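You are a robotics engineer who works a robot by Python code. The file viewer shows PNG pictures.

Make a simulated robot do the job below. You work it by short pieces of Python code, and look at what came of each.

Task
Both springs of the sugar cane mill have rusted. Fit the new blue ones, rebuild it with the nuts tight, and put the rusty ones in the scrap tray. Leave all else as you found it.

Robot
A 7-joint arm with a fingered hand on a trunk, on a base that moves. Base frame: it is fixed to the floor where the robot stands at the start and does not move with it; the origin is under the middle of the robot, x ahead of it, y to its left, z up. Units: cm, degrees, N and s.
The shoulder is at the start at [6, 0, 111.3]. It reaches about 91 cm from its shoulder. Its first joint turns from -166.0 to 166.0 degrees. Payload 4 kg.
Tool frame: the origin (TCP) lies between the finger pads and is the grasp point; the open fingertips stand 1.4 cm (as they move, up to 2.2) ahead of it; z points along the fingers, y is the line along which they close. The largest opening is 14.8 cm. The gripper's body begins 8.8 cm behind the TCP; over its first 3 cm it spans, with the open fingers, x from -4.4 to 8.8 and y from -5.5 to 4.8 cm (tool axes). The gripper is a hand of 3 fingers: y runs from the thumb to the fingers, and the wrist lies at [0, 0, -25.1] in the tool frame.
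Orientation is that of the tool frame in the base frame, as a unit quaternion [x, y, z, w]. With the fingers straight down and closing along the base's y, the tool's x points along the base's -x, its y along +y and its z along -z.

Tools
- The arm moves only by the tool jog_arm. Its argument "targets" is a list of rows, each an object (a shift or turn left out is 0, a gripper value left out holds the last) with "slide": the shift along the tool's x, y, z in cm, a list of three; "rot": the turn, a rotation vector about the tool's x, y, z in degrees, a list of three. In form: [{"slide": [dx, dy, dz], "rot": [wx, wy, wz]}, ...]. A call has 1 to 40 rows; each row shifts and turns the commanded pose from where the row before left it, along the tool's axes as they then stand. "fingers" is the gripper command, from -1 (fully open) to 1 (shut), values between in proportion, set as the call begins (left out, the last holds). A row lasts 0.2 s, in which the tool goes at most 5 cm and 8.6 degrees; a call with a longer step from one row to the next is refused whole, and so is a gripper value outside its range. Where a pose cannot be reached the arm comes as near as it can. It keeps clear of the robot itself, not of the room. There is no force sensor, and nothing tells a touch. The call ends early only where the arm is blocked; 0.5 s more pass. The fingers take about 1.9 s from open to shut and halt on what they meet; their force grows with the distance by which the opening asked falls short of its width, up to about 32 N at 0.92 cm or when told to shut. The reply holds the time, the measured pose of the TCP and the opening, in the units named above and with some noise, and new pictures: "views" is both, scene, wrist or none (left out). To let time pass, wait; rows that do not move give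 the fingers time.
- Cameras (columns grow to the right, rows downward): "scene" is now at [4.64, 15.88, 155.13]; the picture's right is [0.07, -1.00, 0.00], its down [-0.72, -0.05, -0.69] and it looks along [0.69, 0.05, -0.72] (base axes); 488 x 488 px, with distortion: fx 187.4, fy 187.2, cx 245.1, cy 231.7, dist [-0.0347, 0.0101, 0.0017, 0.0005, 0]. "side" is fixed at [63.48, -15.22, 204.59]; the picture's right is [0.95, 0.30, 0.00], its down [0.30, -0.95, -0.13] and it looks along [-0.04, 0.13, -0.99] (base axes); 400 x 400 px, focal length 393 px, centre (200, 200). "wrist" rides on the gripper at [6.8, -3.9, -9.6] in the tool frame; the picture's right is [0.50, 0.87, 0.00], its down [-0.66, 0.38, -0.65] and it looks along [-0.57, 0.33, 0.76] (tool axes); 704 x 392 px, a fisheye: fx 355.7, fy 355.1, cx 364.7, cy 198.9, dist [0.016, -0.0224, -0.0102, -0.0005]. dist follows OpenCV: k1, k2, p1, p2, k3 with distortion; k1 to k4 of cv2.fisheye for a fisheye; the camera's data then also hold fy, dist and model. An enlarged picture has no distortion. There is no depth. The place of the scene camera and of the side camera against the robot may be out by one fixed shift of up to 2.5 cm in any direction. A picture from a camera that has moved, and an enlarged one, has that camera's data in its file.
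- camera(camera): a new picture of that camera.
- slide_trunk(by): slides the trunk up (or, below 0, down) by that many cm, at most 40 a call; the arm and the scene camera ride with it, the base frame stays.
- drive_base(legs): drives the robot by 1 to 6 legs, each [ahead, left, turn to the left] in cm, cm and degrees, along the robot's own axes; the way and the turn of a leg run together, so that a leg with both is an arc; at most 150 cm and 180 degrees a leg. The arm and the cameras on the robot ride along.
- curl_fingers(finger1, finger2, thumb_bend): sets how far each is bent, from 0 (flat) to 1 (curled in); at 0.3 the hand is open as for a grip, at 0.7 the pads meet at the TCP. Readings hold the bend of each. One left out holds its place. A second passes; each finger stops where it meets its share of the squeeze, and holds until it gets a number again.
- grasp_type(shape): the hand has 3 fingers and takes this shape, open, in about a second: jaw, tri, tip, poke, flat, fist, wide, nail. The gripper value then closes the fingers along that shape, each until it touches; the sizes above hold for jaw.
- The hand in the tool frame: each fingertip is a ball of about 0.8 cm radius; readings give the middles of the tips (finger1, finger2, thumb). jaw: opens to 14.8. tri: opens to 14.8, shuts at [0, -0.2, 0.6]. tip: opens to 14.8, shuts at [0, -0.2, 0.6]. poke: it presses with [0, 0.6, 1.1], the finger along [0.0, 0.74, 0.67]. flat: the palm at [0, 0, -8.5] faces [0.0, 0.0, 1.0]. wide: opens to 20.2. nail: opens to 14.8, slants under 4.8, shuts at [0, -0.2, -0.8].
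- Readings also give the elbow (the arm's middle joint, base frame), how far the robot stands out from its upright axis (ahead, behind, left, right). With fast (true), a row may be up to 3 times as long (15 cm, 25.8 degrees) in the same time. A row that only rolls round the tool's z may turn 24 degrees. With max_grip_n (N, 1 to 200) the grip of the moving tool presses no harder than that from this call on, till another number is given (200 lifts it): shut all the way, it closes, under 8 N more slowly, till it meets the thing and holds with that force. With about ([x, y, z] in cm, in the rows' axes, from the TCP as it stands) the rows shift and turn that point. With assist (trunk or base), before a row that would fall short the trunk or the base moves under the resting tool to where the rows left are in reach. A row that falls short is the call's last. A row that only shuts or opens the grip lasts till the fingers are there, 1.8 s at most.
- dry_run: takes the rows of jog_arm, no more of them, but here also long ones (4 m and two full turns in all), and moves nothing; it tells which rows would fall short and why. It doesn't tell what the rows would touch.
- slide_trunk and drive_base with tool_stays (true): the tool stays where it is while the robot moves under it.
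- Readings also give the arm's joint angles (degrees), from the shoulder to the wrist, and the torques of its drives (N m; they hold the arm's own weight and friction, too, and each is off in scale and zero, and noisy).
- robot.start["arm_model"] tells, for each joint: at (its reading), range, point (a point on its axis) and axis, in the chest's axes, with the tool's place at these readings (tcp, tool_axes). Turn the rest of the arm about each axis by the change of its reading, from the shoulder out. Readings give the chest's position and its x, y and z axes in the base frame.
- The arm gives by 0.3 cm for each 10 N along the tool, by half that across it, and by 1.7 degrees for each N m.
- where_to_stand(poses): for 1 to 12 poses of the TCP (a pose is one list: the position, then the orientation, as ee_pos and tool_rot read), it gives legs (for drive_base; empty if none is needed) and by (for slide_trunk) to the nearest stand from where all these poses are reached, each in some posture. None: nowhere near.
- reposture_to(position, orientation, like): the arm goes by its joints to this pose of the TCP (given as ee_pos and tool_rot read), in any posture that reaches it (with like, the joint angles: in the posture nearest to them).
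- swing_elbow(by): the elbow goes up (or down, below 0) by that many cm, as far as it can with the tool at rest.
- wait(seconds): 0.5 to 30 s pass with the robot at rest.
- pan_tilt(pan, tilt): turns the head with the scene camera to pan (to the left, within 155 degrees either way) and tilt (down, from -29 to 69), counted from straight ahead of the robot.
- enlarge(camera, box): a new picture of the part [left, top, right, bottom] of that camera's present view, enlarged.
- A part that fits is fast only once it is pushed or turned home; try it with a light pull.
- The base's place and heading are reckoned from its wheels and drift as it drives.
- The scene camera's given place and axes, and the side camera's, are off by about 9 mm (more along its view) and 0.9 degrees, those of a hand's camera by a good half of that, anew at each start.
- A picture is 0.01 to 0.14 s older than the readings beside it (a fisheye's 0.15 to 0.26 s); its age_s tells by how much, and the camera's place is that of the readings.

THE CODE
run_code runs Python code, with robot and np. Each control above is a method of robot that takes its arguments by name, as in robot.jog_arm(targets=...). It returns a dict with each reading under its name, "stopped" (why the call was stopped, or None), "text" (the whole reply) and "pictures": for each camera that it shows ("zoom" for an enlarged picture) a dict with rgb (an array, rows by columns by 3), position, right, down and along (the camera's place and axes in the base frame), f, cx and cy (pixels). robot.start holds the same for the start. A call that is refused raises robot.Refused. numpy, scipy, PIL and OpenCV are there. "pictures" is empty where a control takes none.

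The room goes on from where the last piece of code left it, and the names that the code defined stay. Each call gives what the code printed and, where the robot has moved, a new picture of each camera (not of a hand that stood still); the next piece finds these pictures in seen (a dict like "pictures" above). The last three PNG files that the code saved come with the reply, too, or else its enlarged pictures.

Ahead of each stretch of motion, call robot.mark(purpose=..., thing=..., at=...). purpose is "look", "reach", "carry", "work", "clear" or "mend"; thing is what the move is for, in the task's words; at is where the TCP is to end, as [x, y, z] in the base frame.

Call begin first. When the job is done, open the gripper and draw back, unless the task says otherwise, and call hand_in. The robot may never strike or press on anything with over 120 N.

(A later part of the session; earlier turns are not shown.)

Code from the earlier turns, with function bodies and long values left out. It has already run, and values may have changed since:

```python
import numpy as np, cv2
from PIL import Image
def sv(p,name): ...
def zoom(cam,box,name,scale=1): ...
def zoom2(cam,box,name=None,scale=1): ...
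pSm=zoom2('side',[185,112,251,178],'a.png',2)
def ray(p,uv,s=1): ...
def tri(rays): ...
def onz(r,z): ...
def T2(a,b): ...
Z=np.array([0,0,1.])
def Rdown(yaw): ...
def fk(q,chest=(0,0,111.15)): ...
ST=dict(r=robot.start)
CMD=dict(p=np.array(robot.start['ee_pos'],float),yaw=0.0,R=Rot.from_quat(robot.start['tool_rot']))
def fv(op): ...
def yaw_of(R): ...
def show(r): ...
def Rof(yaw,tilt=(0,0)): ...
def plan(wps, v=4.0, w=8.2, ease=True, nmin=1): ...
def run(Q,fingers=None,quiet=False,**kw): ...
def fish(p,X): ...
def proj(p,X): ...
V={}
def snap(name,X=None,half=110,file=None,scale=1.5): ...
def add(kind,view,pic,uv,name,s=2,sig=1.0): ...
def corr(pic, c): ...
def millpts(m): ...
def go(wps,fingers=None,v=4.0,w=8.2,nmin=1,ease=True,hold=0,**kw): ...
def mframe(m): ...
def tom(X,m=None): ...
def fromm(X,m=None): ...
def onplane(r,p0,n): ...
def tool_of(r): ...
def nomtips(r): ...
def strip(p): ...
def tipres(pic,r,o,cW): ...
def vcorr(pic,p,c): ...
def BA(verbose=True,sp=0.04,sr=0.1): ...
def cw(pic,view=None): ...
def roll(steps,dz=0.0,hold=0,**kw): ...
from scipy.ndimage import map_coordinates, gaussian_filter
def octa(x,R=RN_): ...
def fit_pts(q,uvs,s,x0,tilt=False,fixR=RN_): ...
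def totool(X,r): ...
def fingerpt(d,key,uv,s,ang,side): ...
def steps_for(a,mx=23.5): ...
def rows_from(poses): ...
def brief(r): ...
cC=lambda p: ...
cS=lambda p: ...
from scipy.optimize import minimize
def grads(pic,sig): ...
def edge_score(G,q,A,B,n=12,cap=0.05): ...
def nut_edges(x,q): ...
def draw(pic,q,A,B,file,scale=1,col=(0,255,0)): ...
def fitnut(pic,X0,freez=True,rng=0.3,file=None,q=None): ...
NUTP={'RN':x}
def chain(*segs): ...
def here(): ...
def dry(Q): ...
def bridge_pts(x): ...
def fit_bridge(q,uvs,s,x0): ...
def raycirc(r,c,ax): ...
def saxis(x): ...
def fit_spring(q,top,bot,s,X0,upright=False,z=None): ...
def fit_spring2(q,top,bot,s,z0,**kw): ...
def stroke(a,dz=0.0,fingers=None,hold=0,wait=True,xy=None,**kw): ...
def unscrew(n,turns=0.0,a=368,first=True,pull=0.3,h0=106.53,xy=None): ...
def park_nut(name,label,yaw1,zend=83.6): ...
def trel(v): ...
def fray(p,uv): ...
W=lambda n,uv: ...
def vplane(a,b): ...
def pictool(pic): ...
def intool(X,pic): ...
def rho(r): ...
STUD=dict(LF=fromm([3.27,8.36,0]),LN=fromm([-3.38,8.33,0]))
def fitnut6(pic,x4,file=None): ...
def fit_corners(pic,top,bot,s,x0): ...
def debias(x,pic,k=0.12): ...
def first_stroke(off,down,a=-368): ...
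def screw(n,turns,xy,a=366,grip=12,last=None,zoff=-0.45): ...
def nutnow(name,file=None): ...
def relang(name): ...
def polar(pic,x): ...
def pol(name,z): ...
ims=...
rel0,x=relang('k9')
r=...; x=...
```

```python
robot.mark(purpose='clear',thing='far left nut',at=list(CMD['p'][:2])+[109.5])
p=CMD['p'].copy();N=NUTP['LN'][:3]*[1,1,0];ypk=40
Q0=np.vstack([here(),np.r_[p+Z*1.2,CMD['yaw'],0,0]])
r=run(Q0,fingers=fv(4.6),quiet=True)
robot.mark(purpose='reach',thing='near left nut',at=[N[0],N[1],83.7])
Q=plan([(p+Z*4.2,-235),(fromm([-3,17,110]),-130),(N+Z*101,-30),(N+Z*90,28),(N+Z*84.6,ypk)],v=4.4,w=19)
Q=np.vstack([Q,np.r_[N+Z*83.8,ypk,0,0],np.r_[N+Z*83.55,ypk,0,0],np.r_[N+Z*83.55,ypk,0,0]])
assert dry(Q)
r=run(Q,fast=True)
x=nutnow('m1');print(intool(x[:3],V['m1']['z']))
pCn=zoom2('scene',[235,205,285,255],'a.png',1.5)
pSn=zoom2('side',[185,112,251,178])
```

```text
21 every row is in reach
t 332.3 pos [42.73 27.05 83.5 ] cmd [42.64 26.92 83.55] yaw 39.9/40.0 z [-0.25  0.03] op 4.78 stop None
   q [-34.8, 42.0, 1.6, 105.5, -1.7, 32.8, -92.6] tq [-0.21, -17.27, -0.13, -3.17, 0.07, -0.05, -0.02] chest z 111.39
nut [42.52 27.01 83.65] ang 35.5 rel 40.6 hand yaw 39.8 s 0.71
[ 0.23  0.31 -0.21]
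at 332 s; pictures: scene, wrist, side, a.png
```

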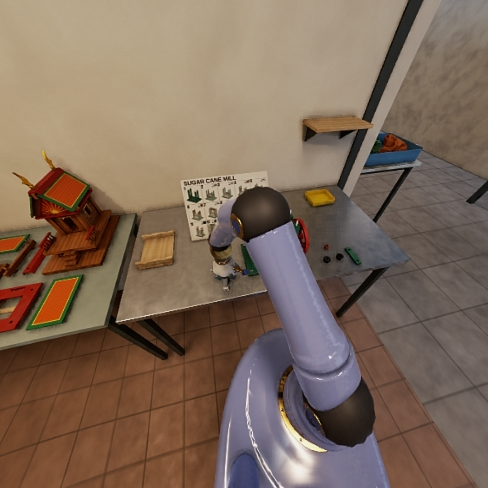

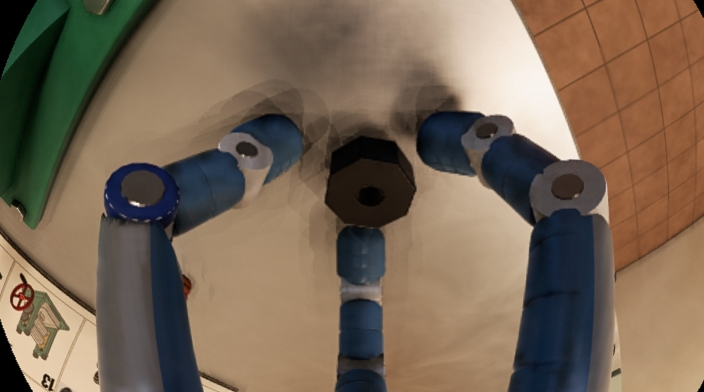

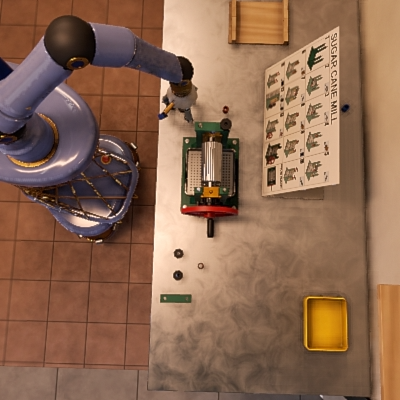

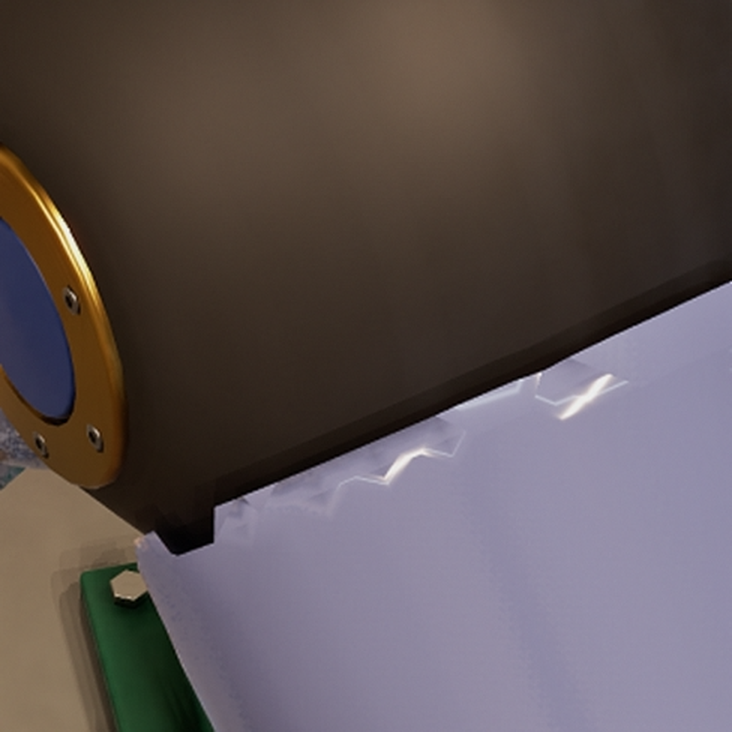

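```python
def sidefit(pic,X0):
    q=cS(pic);G1=grads(pic,1.0);best=None
    for a in range(0,45,5):
        x=np.r_[X0,a];sc=np.array([.03,.03,0,2])
        def f(u):
            y=x+u*sc;t=octa(y);return -edge_score(G1,q,t,np.roll(t,-1,0),n=14,cap=.15)
        o=minimize(f,np.zeros(4),method='Nelder-Mead',options=dict(initial_simplex=np.vstack([np.zeros(4),np.eye(4)]),xatol=.005,fatol=1e-6))
        if best is None or o.fun<best[1]: best=(x+o.x*sc,o.fun)
    return best
X0=onz(ray(cS(pSm),(495,143),2),106.53)
np.set_printoptions(precision=3);print(sidefit(pSm,X0),sidefit(V['g8']['S'],X0),sidefit(pSn,X0));np.set_printoptions(precision=2)
Image.fromarray(cv2.resize(np.hstack([pSm['rgb'][20:130,195:305],pSn['rgb'][20:130,195:305]]).astype(np.uint8),None,fx=5,fy=5,interpolation=cv2.INTER_CUBIC)).save('b.png')
r=robot.jog_arm(targets=[{}],fingers=1.0,max_grip_n=12);ST['r']=r;print(r['fingertips'],rho(r),r['opening'])
assert rho(r).mean()<2.4
S=STUD['LN'];p=CMD['p'].copy()
robot.mark(purpose='carry',thing='near left nut',at=[S[0],S[1],106.8])
C_=S+[-0.12,0,0]
Q=plan([(p+Z*4,45),(N+(S-N)*.15+Z*102,70),(N+(S-N)*.7+Z*111,93),(C_+Z*109.9,103)],v=4.0)
Q=np.vstack([Q,Q[-1:],Q[-1:]])
assert dry(Q)
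r=run(Q)
d=snap('m2');d['z']=zoom2('wrist',[270,60,460,250],'a.png',1.5)
x,s=fitnut(d['z'],np.array(r['ee_pos'])+Z*.3,rng=.45);x6,s6=fitnut6(d['z'],x);print(x,x6,s,intool(x[:3],d['z']))
pCn=zoom2('scene',[235,205,285,255],'c.png',1.5)
```

```text
(array([ 58.538,  18.06 , 106.53 ,  16.148]), np.float64(-0.6869167552319598)) (array([ 58.536,  18.064, 106.53 ,  15.575]), np.float64(-0.6834923380161593)) (array([ 58.545,  18.046, 106.53 ,   2.066]), np.float64(-0.6722829338027739))
[[2.01, 1.2, 0.46], [-1.69, 1.0, 0.55], [0.0, -1.69, 0.44]] [2.34 1.96 1.69] 2.67
13 every row is in reach
t 336.6 pos [ 52.19  15.74 109.78] cmd [ 52.03  15.94 109.9 ] yaw 102.8/103.0 z [-0.09  0.07] op 2.61 stop None
   q [-9.5, 23.8, 12.8, 83.3, -5.3, 73.6, -169.9] tq [-0.36, -15.54, 0.56, -5.31, -0.04, -0.1, -0.05] chest z 111.09
[ 51.86  15.56 110.35   7.24] [ 51.85  15.55 110.35   6.86   0.59  -0.98] 0.6349357810436085 [ 0.27  0.37 -0.5 ]
at 337 s; pictures: scene, wrist, side, b.png, a.png, c.png
```

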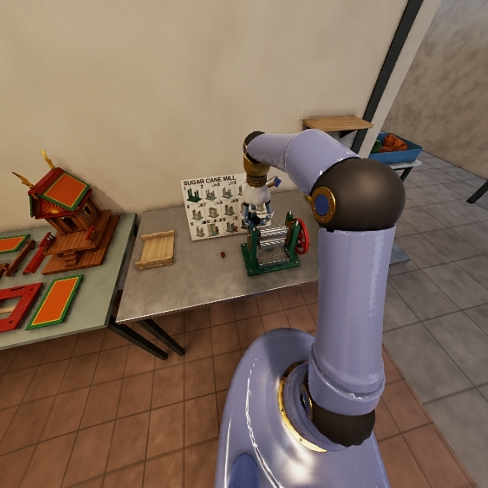

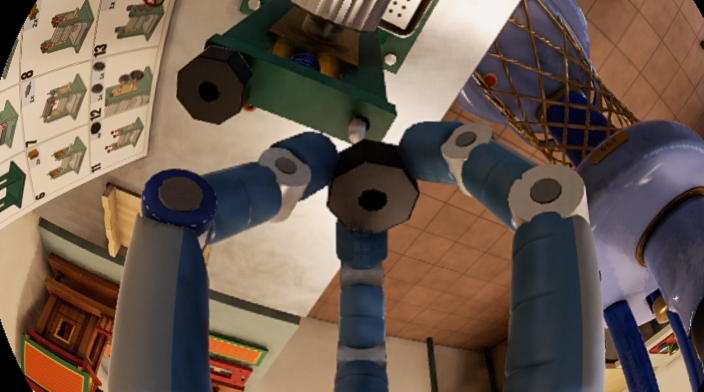

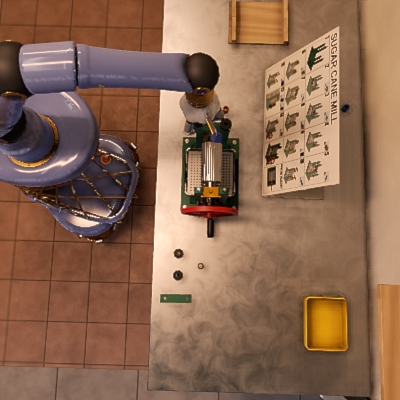

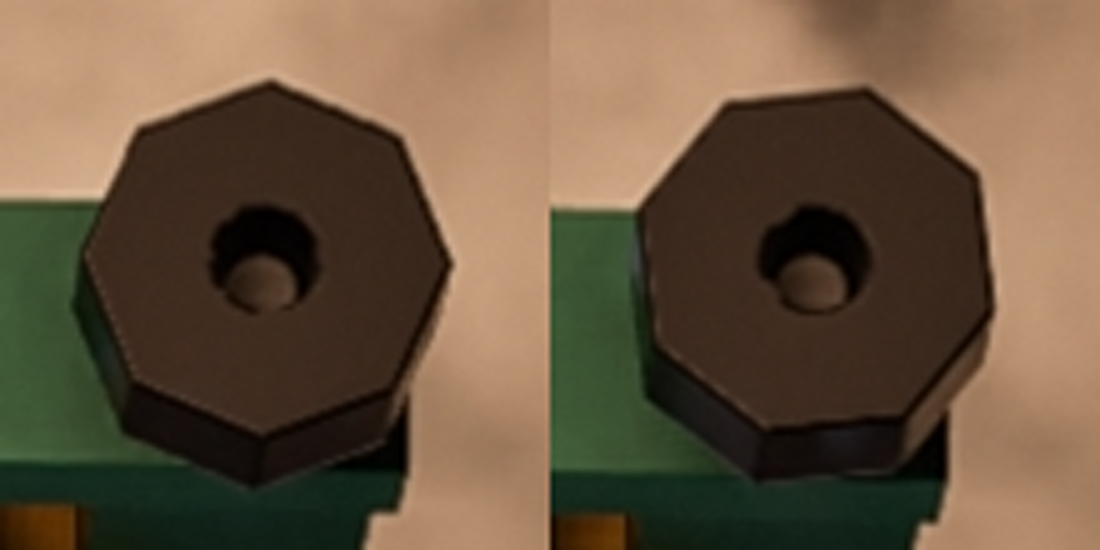

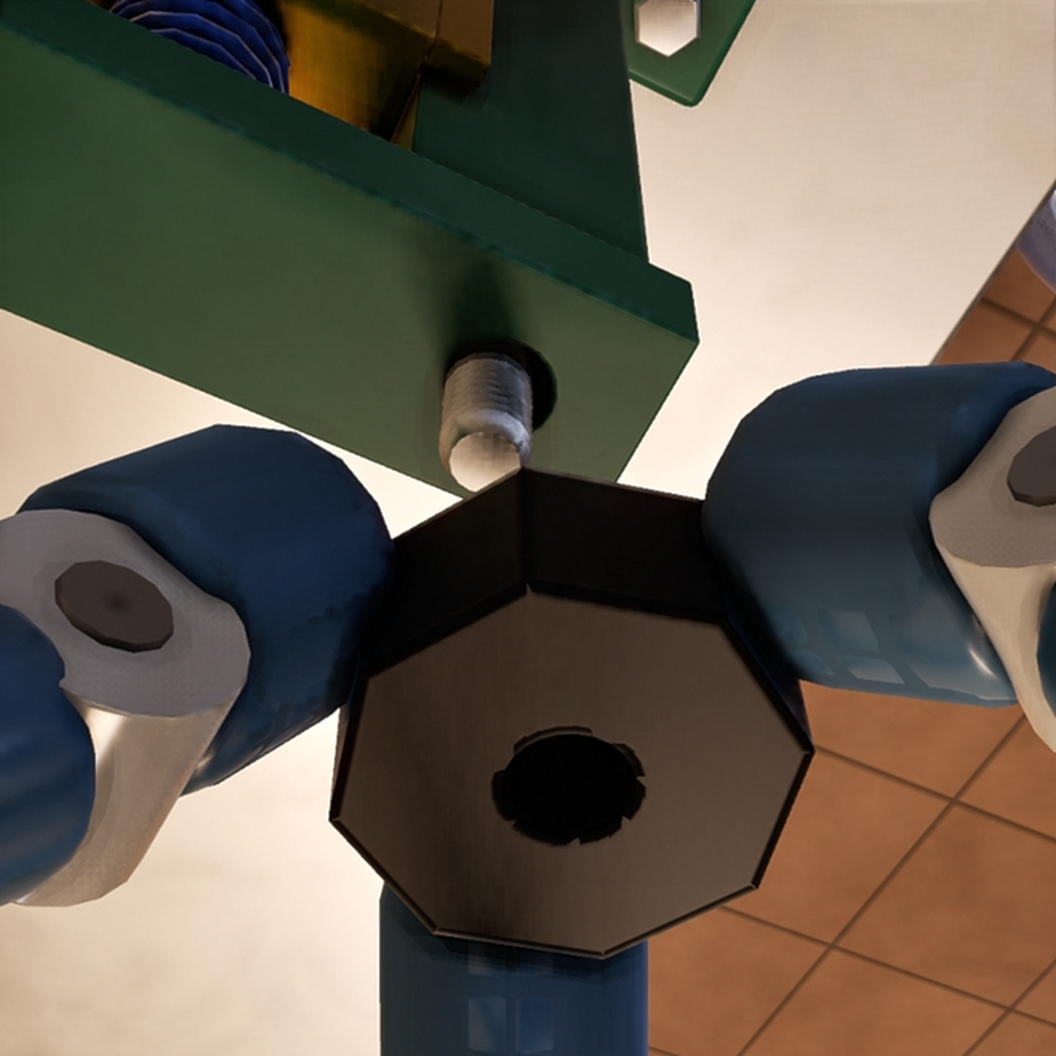

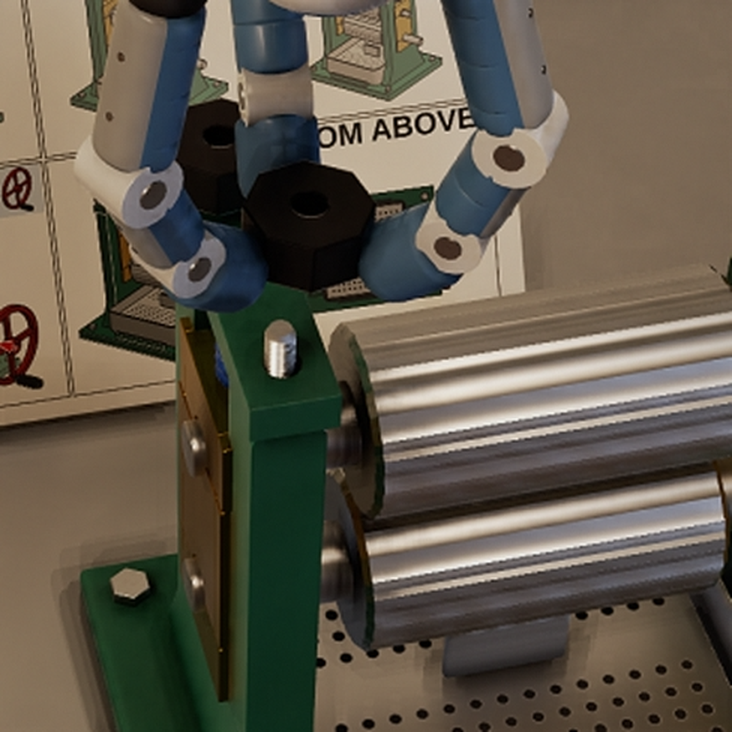

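```python
def onto_stud(d,x,uv,label,name):
    st=onz(ray(cw(d['z']),uv,1.5),105.72);nt=debias(x,d['z']);dl=(st-nt)*[1,1,0];print(st,nt,dl)
    assert np.linalg.norm(dl)<0.8
    zc=CMD['p'][2]-(nt[2]-107.3)
    p=CMD['p']*[1,1,0]+dl;z0=CMD['p'][2]
    robot.mark(purpose='work',thing=label,at=[p[0],p[1],106.3])
    r=run(np.array([np.r_[p+Z*z,CMD['yaw'],0,0] for z in (z0-.5,zc+1.6,zc+0.9,zc+0.4,zc,zc,zc)]))
    d=snap(name);d['z']=zoom2('wrist',[270,60,460,250])
    x2,s=fitnut(d['z'],np.array(r['ee_pos'])+Z*.4,rng=.55);x6,s6=fitnut6(d['z'],x2,file='a.png');print(x2,x6,intool(x2[:3],d['z']))
    return r,d,x2,x6
r,d,x,x6=onto_stud(d,x,(484,462),'near left nut','m3')
```

```text
[ 52.13  16.18 105.72] [ 51.8   15.61 110.26] [ 0.33  0.57 -0.  ]
t 338.1 pos [ 52.53  16.63 107.36] cmd [ 52.36  16.51 106.94] yaw 102.7/103.0 z [0.16 0.02] op 2.66 stop None
   q [-10.3, 25.7, 13.0, 85.1, -6.0, 69.7, -168.4] tq [-0.36, -10.75, 0.69, -2.39, 0.16, 0.36, -0.06] chest z 111.11
[ 52.05  16.37 107.8    6.22] [ 52.07  16.35 107.85   6.29  -1.43  -0.97] [ 0.2   0.39 -0.55]
at 338 s; pictures: scene, wrist, side, a.png
```

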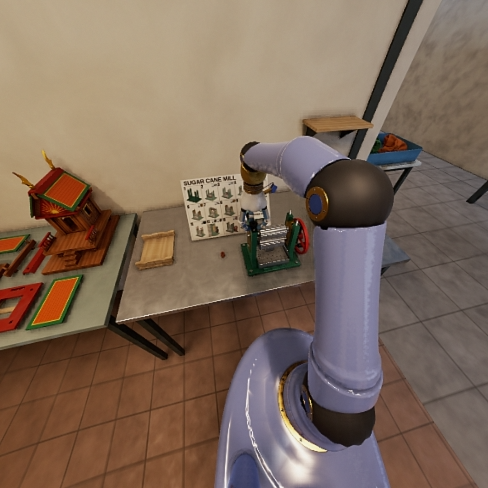

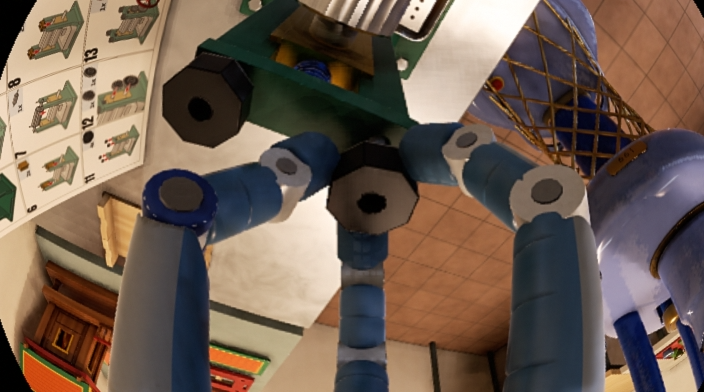

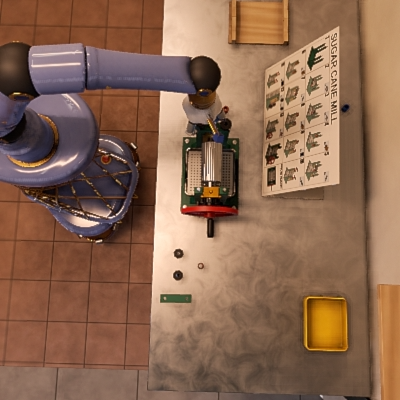

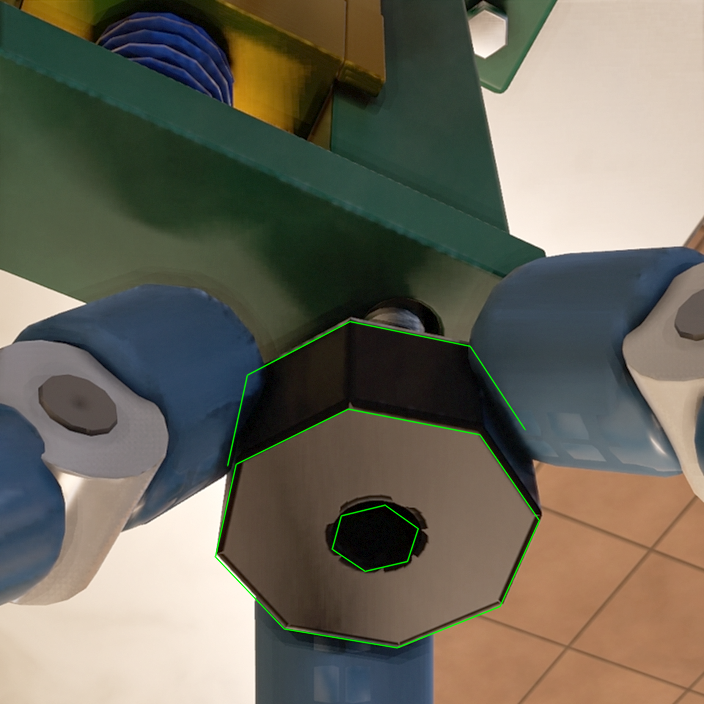

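```python
q2=cw(V['m2']['z']);rel=onz(ray(q2,(484,462),1.5),105.72)-onz(ray(q2,(691,283),1.5),103.37)
st=onz(ray(cw(d['z']),(545,250),1),103.37)+rel;nt=debias(x,d['z']);dl=(st-nt)*[1,1,0];print(st,nt,dl)
robot.mark(purpose='mend',thing='near left nut',at=list((CMD['p']+dl)[:2])+[107.0])
p=CMD['p'].copy();yw=CMD['yaw']
r=run(np.array([np.r_[p+dl*f+Z*z,yw,0,0] for f,z in ((0,.25),(.35,.25),(.7,.22),(1,.15),(1,0),(1,0),(1,0))]))
x=nutnow('m4','a.png');print(intool(x[:3],V['m4']['z']))
```

```text
[ 52.06  16.04 105.72] [ 51.99  16.43 107.71] [ 0.07 -0.38 -0.  ]
t 339.6 pos [ 52.34  16.12 106.95] cmd [ 52.43  16.13 106.94] yaw 102.6/103.0 z [-0.09  0.07] op 2.65 stop None
   q [-9.7, 25.6, 13.0, 85.8, -5.9, 69.3, -169.0] tq [1.08, -14.81, -0.27, -4.75, -0.47, 0.42, -0.07] chest z 111.09
nut [ 51.95  15.97 107.19] ang 6.3 rel 38.7 hand yaw 102.6 s 0.63
[ 0.2  0.4 -0.5]
at 340 s; pictures: scene, wrist, side, a.png
```

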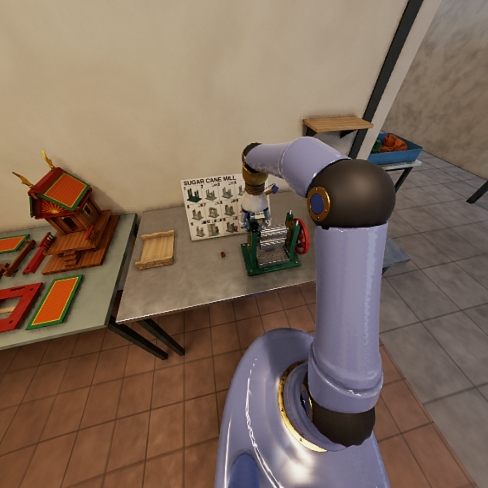

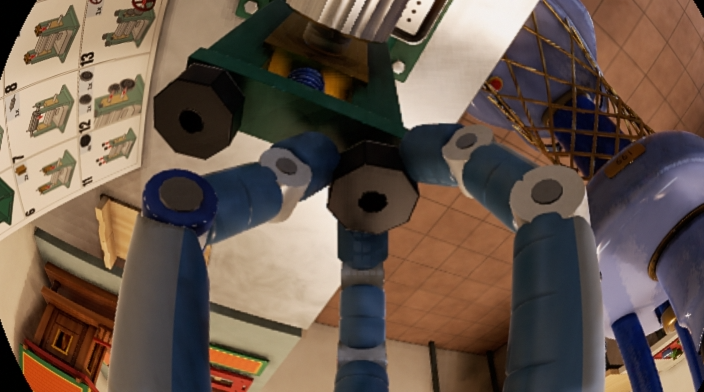

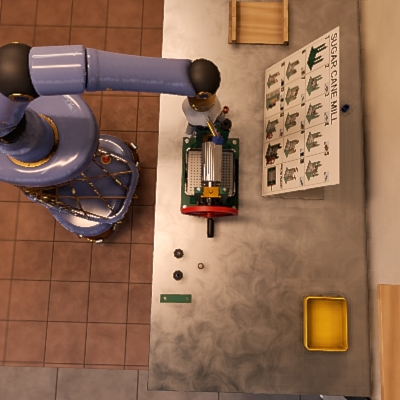

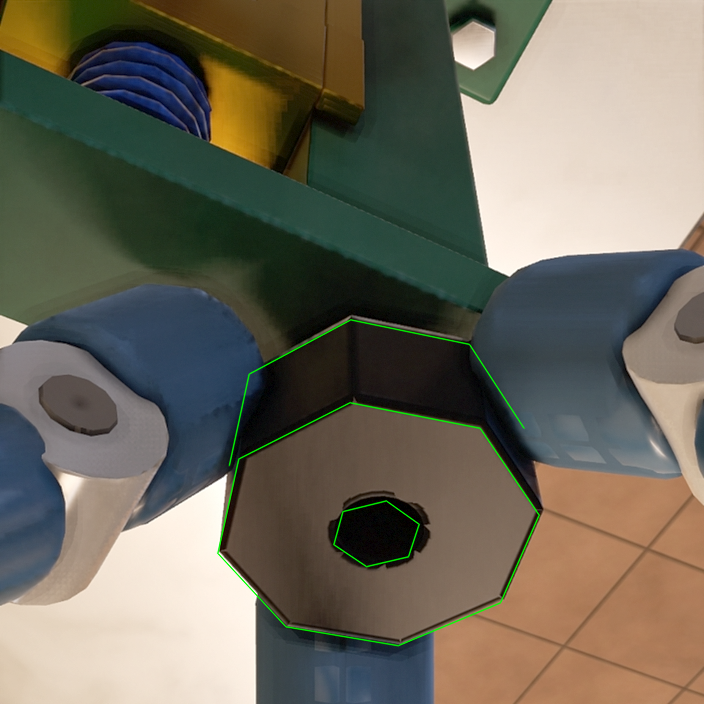

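```python
robot.mark(purpose='work',thing='near left nut',at=[52.12,15.98,106.3])
off=intool(debias(x,V['m4']['z']),V['m4']['z']);print(off)
r,Sc=first_stroke(off,0.42,a=-366);print(Sc,r['fingertips'])
x=nutnow('m5','a.png')
```

```text
[ 0.13  0.45 -0.41]
t 344.3 pos [ 52.53  16.17 106.47] cmd [ 52.45  16.08 106.4 ] yaw 96.6/-263.0 z [ 0.25 -0.07] op 2.57 stop None
   q [-58.1, 38.1, -60.4, 86.1, 33.7, 75.4, 167.8] tq [1.7, -13.19, -5.21, -2.75, -1.07, -0.01, -0.09] chest z 111.29
[ 52.03  15.89 106.94] [[1.88, 1.32, 0.46], [-1.68, 1.04, 0.53], [-0.09, -1.55, 0.55]]
nut [ 51.97  16.16 106.85] ang 44.1 rel 37.4 hand yaw 96.7 s 0.66
at 344 s; pictures: scene, wrist, side, a.png
```

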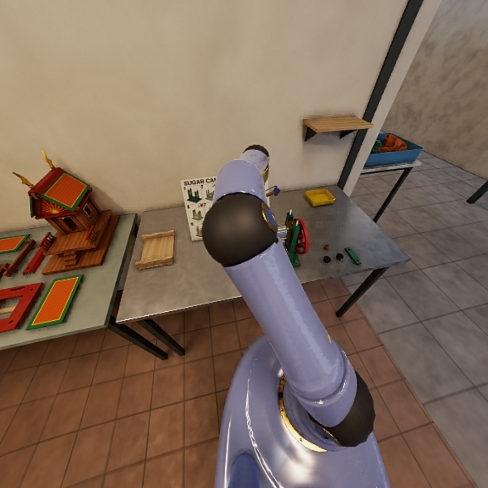

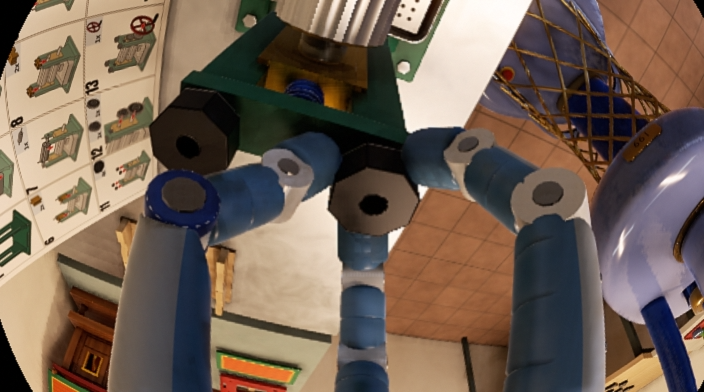

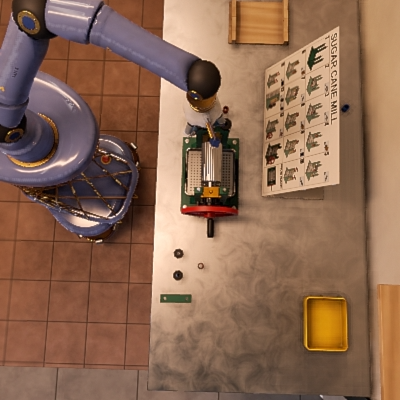

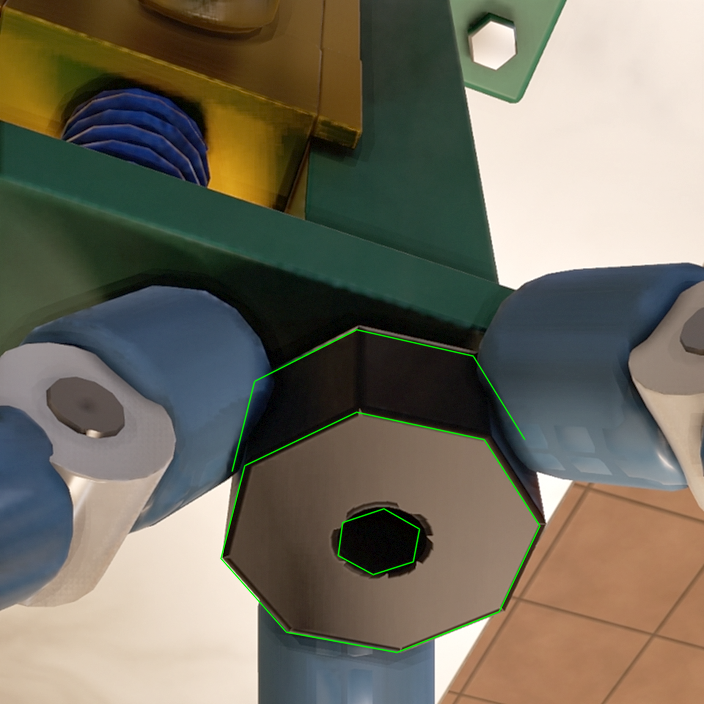

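```python
robot.mark(purpose='work',thing='left near nut',at=[52.08,15.97,106.3])
turns,r=screw(3,366/360,[52.08,15.97],zoff=-0.25)
print(turns*360,CMD)
x=nutnow('ln4','a.png')
```

```text
t 354.5 z 106.48 cmd 106.53 xy [52.14, 16.02] J7 168.3 tq [0.09, -16.3, -5.01, -5.12, -0.4, 0.59, -0.02] op 2.61 None
t 363.9 z 106.4 cmd 106.40 xy [52.06, 15.95] J7 168.3 tq [0.84, -13.67, -3.95, -4.83, -0.07, -0.07, -0.07] op 2.78 None
t 373.3 z 106.19 cmd 106.27 xy [52.15, 15.96] J7 168.3 tq [0.19, -13.76, -3.75, -5.02, 0.13, -0.07, -0.07] op 2.78 None
1464.0 {'p': array([ 52.08,  15.97, 106.27]), 'yaw': -263.0, 'R': Rotation.from_matrix(array([[ 0.12, -0.99,  0.  ],
                            [-0.99, -0.12, -0.  ],
                            [ 0.  ,  0.  , -1.  ]])), 'tilt': array([0., 0.])}
nut [ 52.    16.23 106.34] ang 32.2 rel 25.3 hand yaw 96.9 s 0.63
at 373 s; pictures: scene, wrist, side, a.png
```

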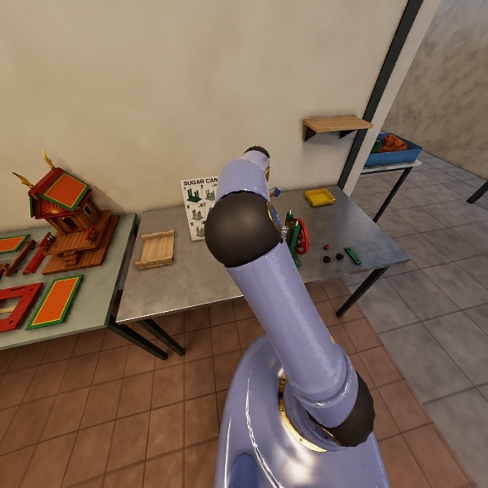

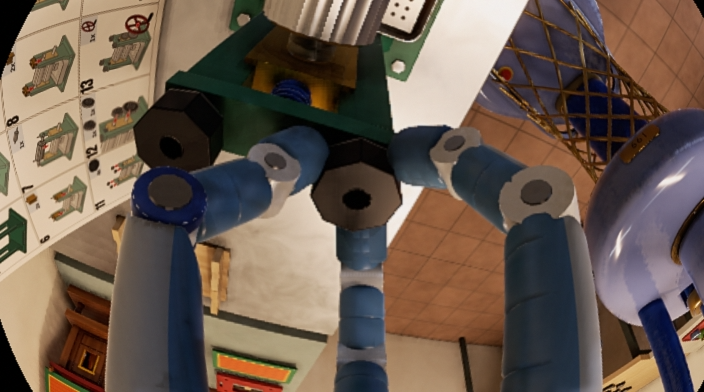

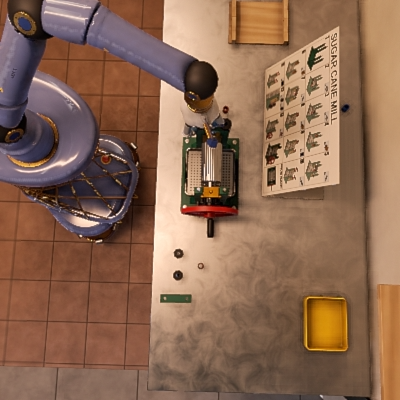

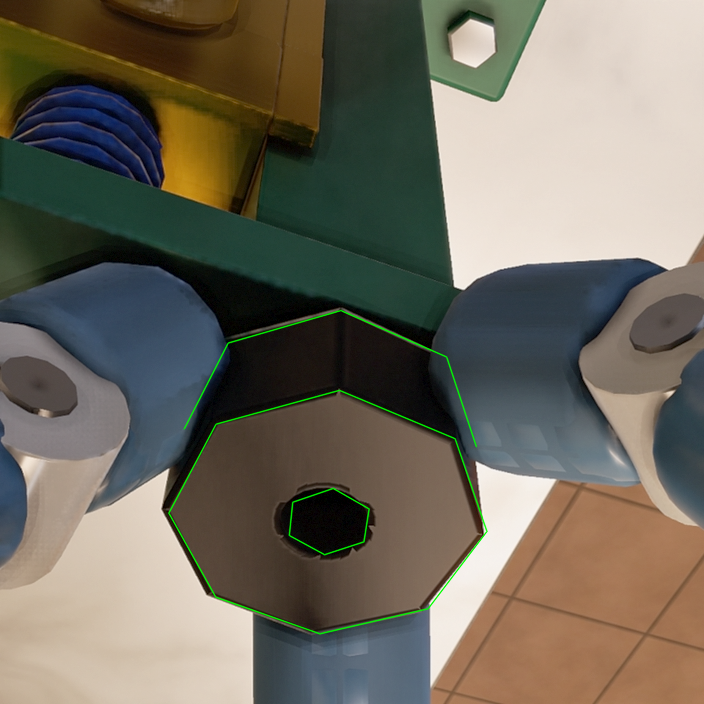

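```python
robot.mark(purpose='work',thing='left near nut',at=[52.08,15.97,106.4])
r=stroke(180,dz=0.15,fingers=fv(4.0),quiet=True);brief(r)
r=stroke(-105,fingers=1.0,quiet=True,max_grip_n=200,hold=1);brief(r)
x=nutnow('ln5','a.png')
```

```text
t 377.0 z 106.4 cmd 106.42 xy [52.18, 16.04] J7 4.4 tq [-0.17, -14.49, -1.45, -5.18, 0.08, 0.02, -0.04] op 4.05 None
t 379.7 z 106.35 cmd 106.42 xy [51.82, 16.1] J7 100.3 tq [1.9, -16.05, -5.03, -7.24, -0.22, -1.8, 0.37] op 2.68 None
nut [ 51.86  15.76 106.45] ang 39.2 rel 1.6 hand yaw 172.6 s 0.58
at 380 s; pictures: scene, wrist, side, a.png
```

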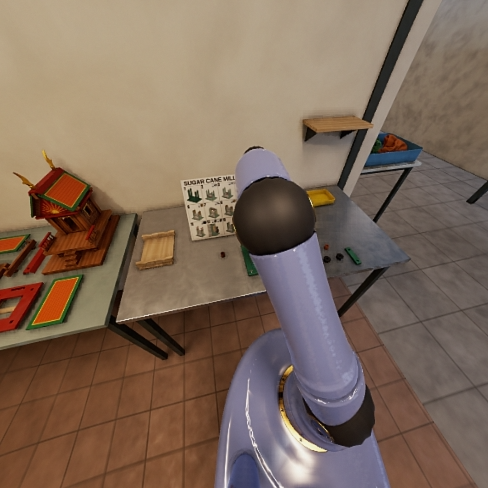

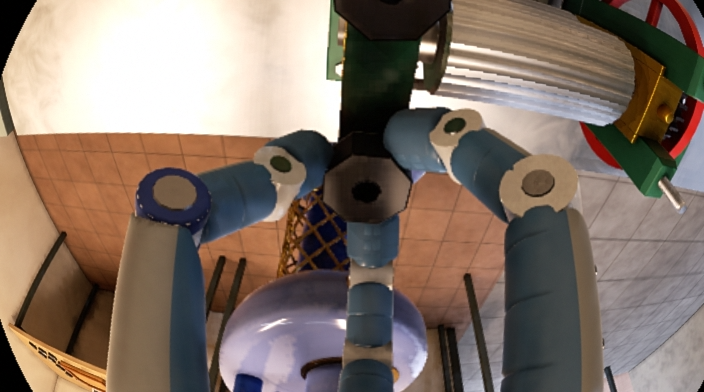

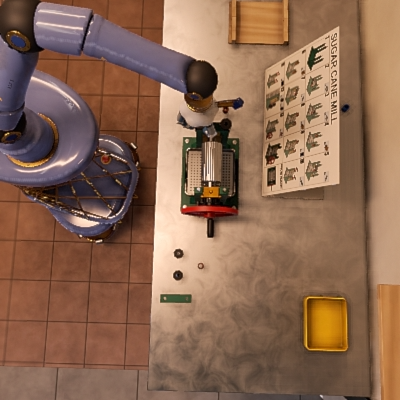

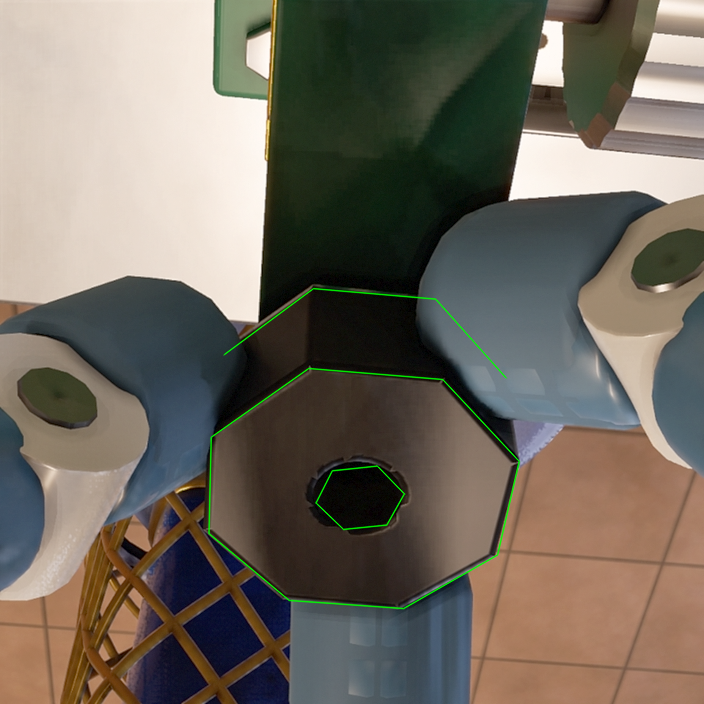

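```python
r=stroke(-58,quiet=True,hold=1);brief(r)
x=nutnow('ln6','a.png')
```

```text
t 381.2 z 106.31 cmd 106.42 xy [52.07, 16.56] J7 152.7 tq [5.86, -13.64, -8.24, -2.83, -2.23, -0.04, 0.76] op 2.68 None
nut [ 51.87  16.07 106.56] ang 32.5 rel 7.2 hand yaw 115.3 s 0.62
at 381 s; pictures: scene, wrist, side, a.png
```

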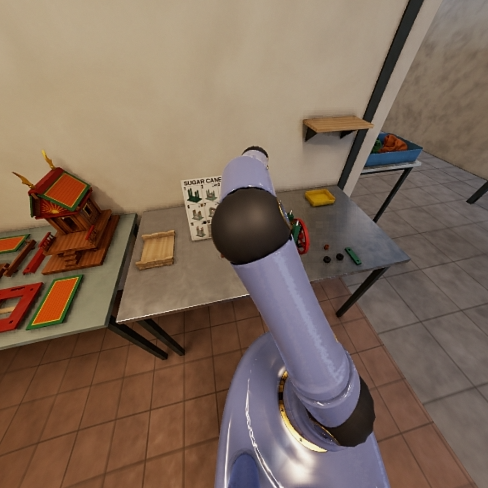

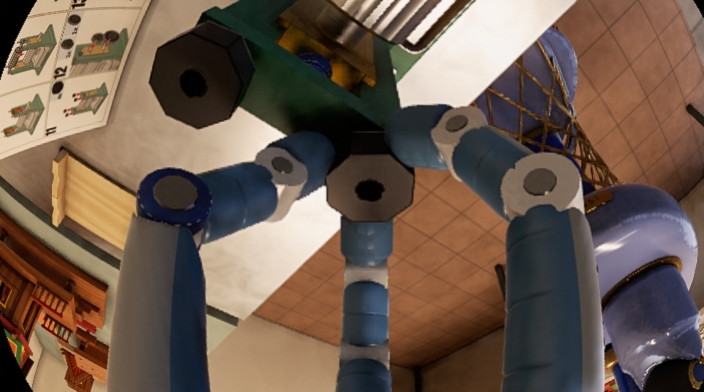

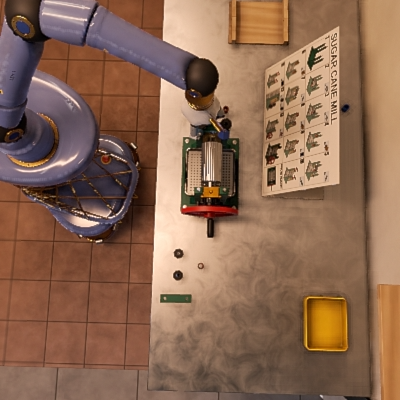

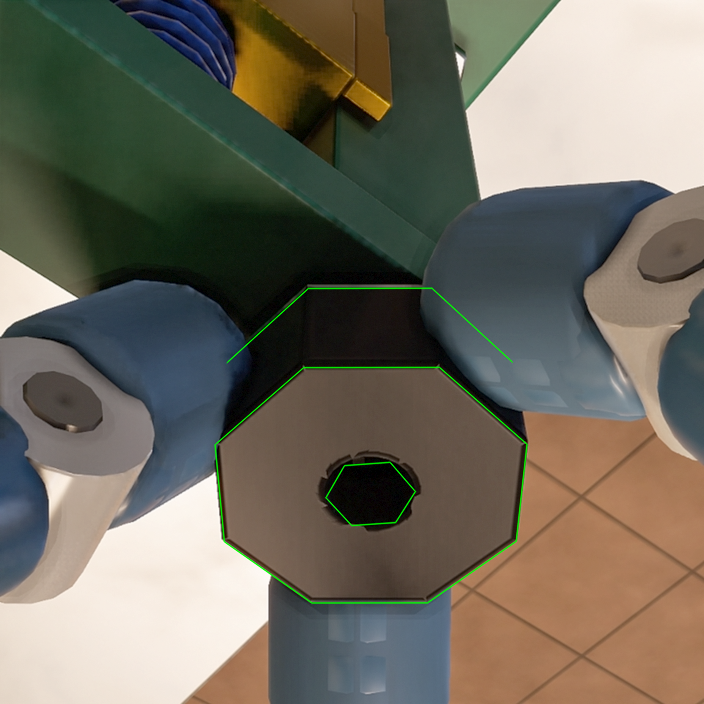

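```python
s1=zoom2('side',[0,0,260,260],'a.png',1.5)
s2=zoom2('side',[220,0,400,220],'b.png',1.5)
s3=zoom2('scene',[100,150,340,390],'c.png',1.5)
print(robot.start['arm_model'])
```

```text
{'at': [-12.27, -12.66, -37.57, 91.71, -7.76, 98.31, -115.75], 'range': [[-164.0, 164.0], [-84.0, 118.0], [-147.0, 147.0], [2.0, 147.0], [-164.0, 164.0], [-115.0, 115.0], [-172.0, 172.0]], 'point': [[6.0, 0.0, -16.17], [6.0, 0.0, 0.02], [3.84, -0.47, 9.87], [2.03, -3.15, 33.5], [10.56, -7.81, 38.57], [30.16, -17.27, 41.75], [30.16, -17.27, 34.75]], 'axis': [[0.0, 0.0, -1.0], [-0.2126, 0.9771, 0.0], [-0.2142, -0.0466, 0.9757], [0.4128, 0.9009, 0.1337], [0.8913, -0.4298, 0.1445], [0.4344, 0.9007, 0.0], [0.0, 0.0, -1.0]], 'slides': [False, False, False, False, False, False, False], 'tcp': [30.16, -17.27, 16.68], 'tool_axes': [[-1.0, -0.0001, 0.0], [-0.0001, 1.0, 0.0], [0.0, 0.0, -1.0]]}
at 381 s; pictures: a.png, b.png, c.png
```

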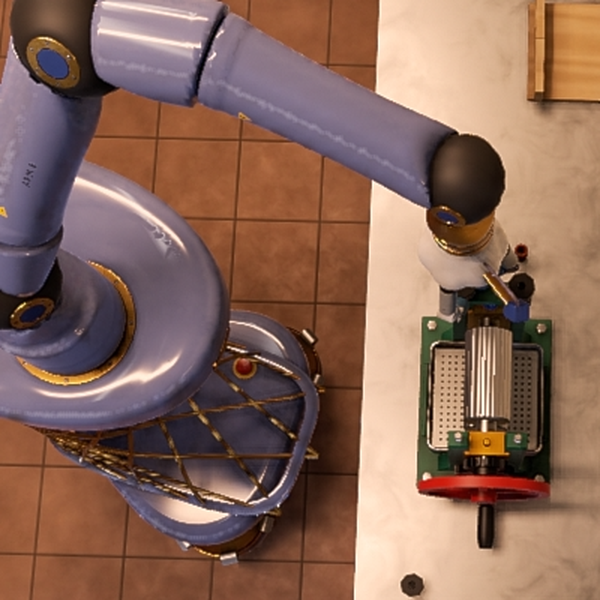

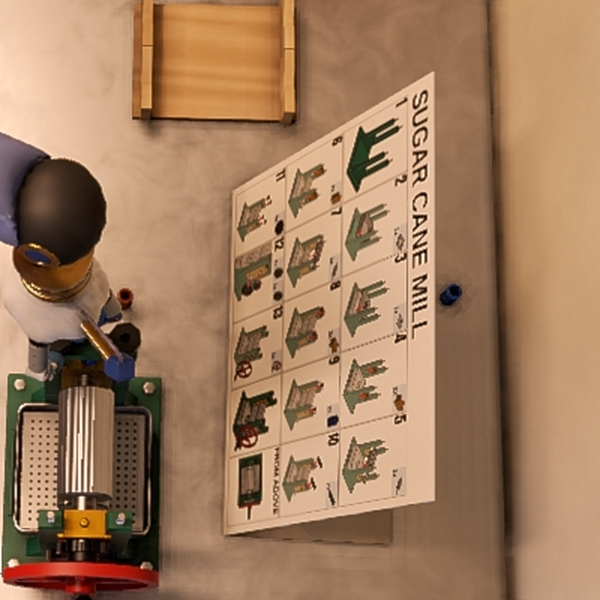

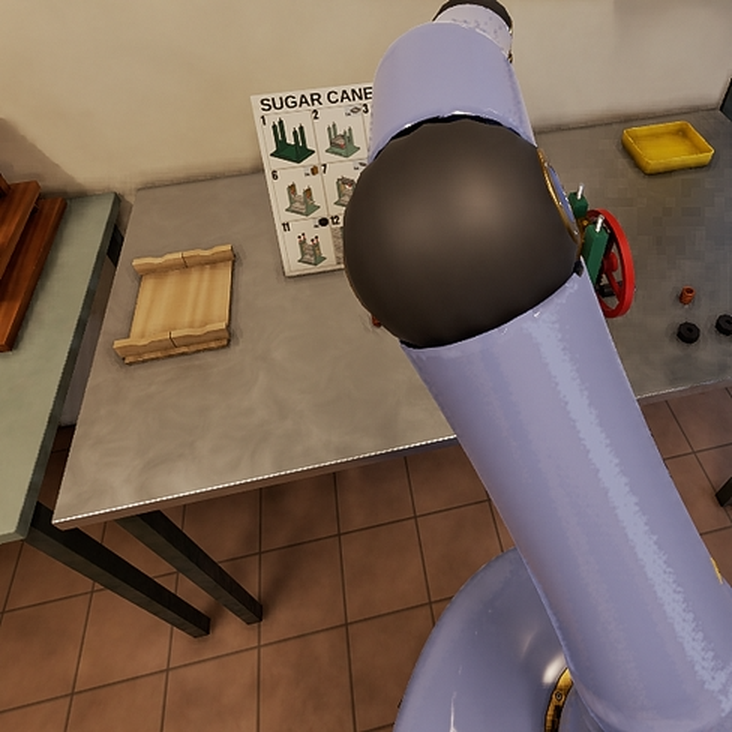

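```python
T=np.array([0,0,80.])
for k,d in V.items():
    raw=d.get('raw')
    if raw is None: continue
    try:
        uv=fish(raw,T[None])[0]
    except Exception as ex:
        continue
    dirv=(T-np.array(raw['position']));dirv/=np.linalg.norm(dirv)
    if dirv@np.array(raw['along'])>0.3 and 0<uv[0]<704 and 0<uv[1]<392: print(k,np.round(raw['position'],1),np.round(uv))
w1=zoom2('wrist',[440,0,704,264],'a.png',1.5)
```

```text
v2 [ 62.    5.5 123. ] [167. 238.]
v3 [ 62.   -6.4 119.8] [589. 237.]
g1 [ 62.1  -6.2 115.8] [597. 253.]
g2 [ 62.9   4.8 115.8] [173. 277.]
g4 [ 61.8  -6.3 116.3] [598. 252.]
g5 [ 59.1  -7.7 116.4] [686. 162.]
g6 [ 59.1  -7.6 116.7] [678. 166.]
g7 [ 59.3  -7.7 116.9] [678. 165.]
g8 [ 59.1  -7.8 116.6] [680. 168.]
g9 [ 59.2  -7.6 117. ] [678. 167.]
g10 [ 59.2  -7.7 119.1] [673. 159.]
RF0 [ 65.7  -6.  116.2] [695. 177.]
RF1 [ 66.9  -5.4 116.8] [659. 217.]
LN0 [ 57.   10.  115.8] [662. 186.]
LN1 [ 57.9  10.6 116.8] [631. 212.]
LF0 [ 63.3  11.6 116. ] [673. 197.]
LF1 [ 64.2  12.4 117. ] [642. 226.]
k2 [ 63.8  12.1 119.8] [650. 200.]
k3 [ 64.1  12.1 116.6] [658. 212.]
k4 [ 63.1  11.2 116.2] [689. 181.]
k5 [ 61.2  25.4 115.8] [110. 254.]
k7 [ 56.9  25.6 115.9] [ 12. 127.]
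k8 [ 63.6  12.  115.8] [667. 208.]
k9 [ 63.7  12.3 116. ] [656. 219.]
m2 [ 57.5  10.1 119.5] [639. 188.]
m3 [ 57.6  10.8 116.9] [650. 197.]
m4 [ 57.6  10.3 116.4] [649. 199.]
m5 [ 57.1   9.9 116.1] [669. 177.]
ln4 [ 56.7   9.8 115.8] [668. 179.]
ln5 [ 59.   18.9 115.9] [339. 315.]
ln6 [ 58.3  12.  116. ] [603. 242.]
at 381 s; pictures: a.png
```

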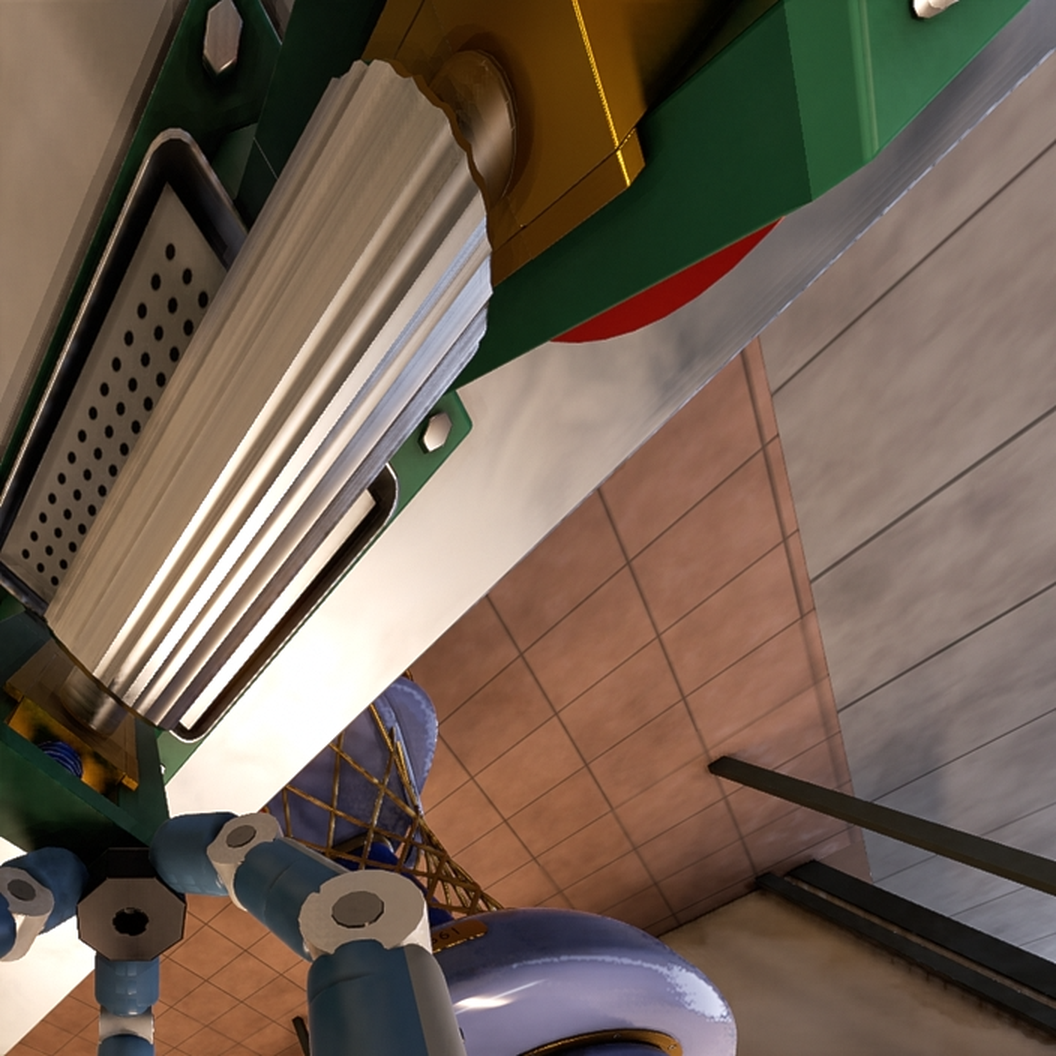

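```python
import cv2
def rectify(raw,look,f=520,n=520):
    o=np.array(raw['position']);a=np.array(look,float)-o;a/=np.linalg.norm(a)
    rt=np.cross(a,Z);rt/=np.linalg.norm(rt);dn=np.cross(a,rt)
    u,v=np.meshgrid(np.arange(n)-n/2,np.arange(n)-n/2)
    D=a+u[...,None]*rt/f+v[...,None]*dn/f
    uv=fish(raw,o+D.reshape(-1,3)*50).reshape(n,n,2).astype(np.float32)
    im=cv2.remap(raw['rgb'].astype(np.uint8),uv[...,0],uv[...,1],cv2.INTER_CUBIC)
    return dict(rgb=im,position=o,right=rt,down=dn,along=a,f=f,cx=n/2,cy=n/2)
RV={k:rectify(V[k]['raw'],[0,3,60]) for k in ['g7','k5','ln4','v2','RF0','k7']}
ims=[RV[k]['rgb'] for k in RV]
Image.fromarray(np.vstack([np.hstack(ims[:3]),np.hstack(ims[3:])])).save('a.png')
```

```text
at 381 s; pictures: a.png
```

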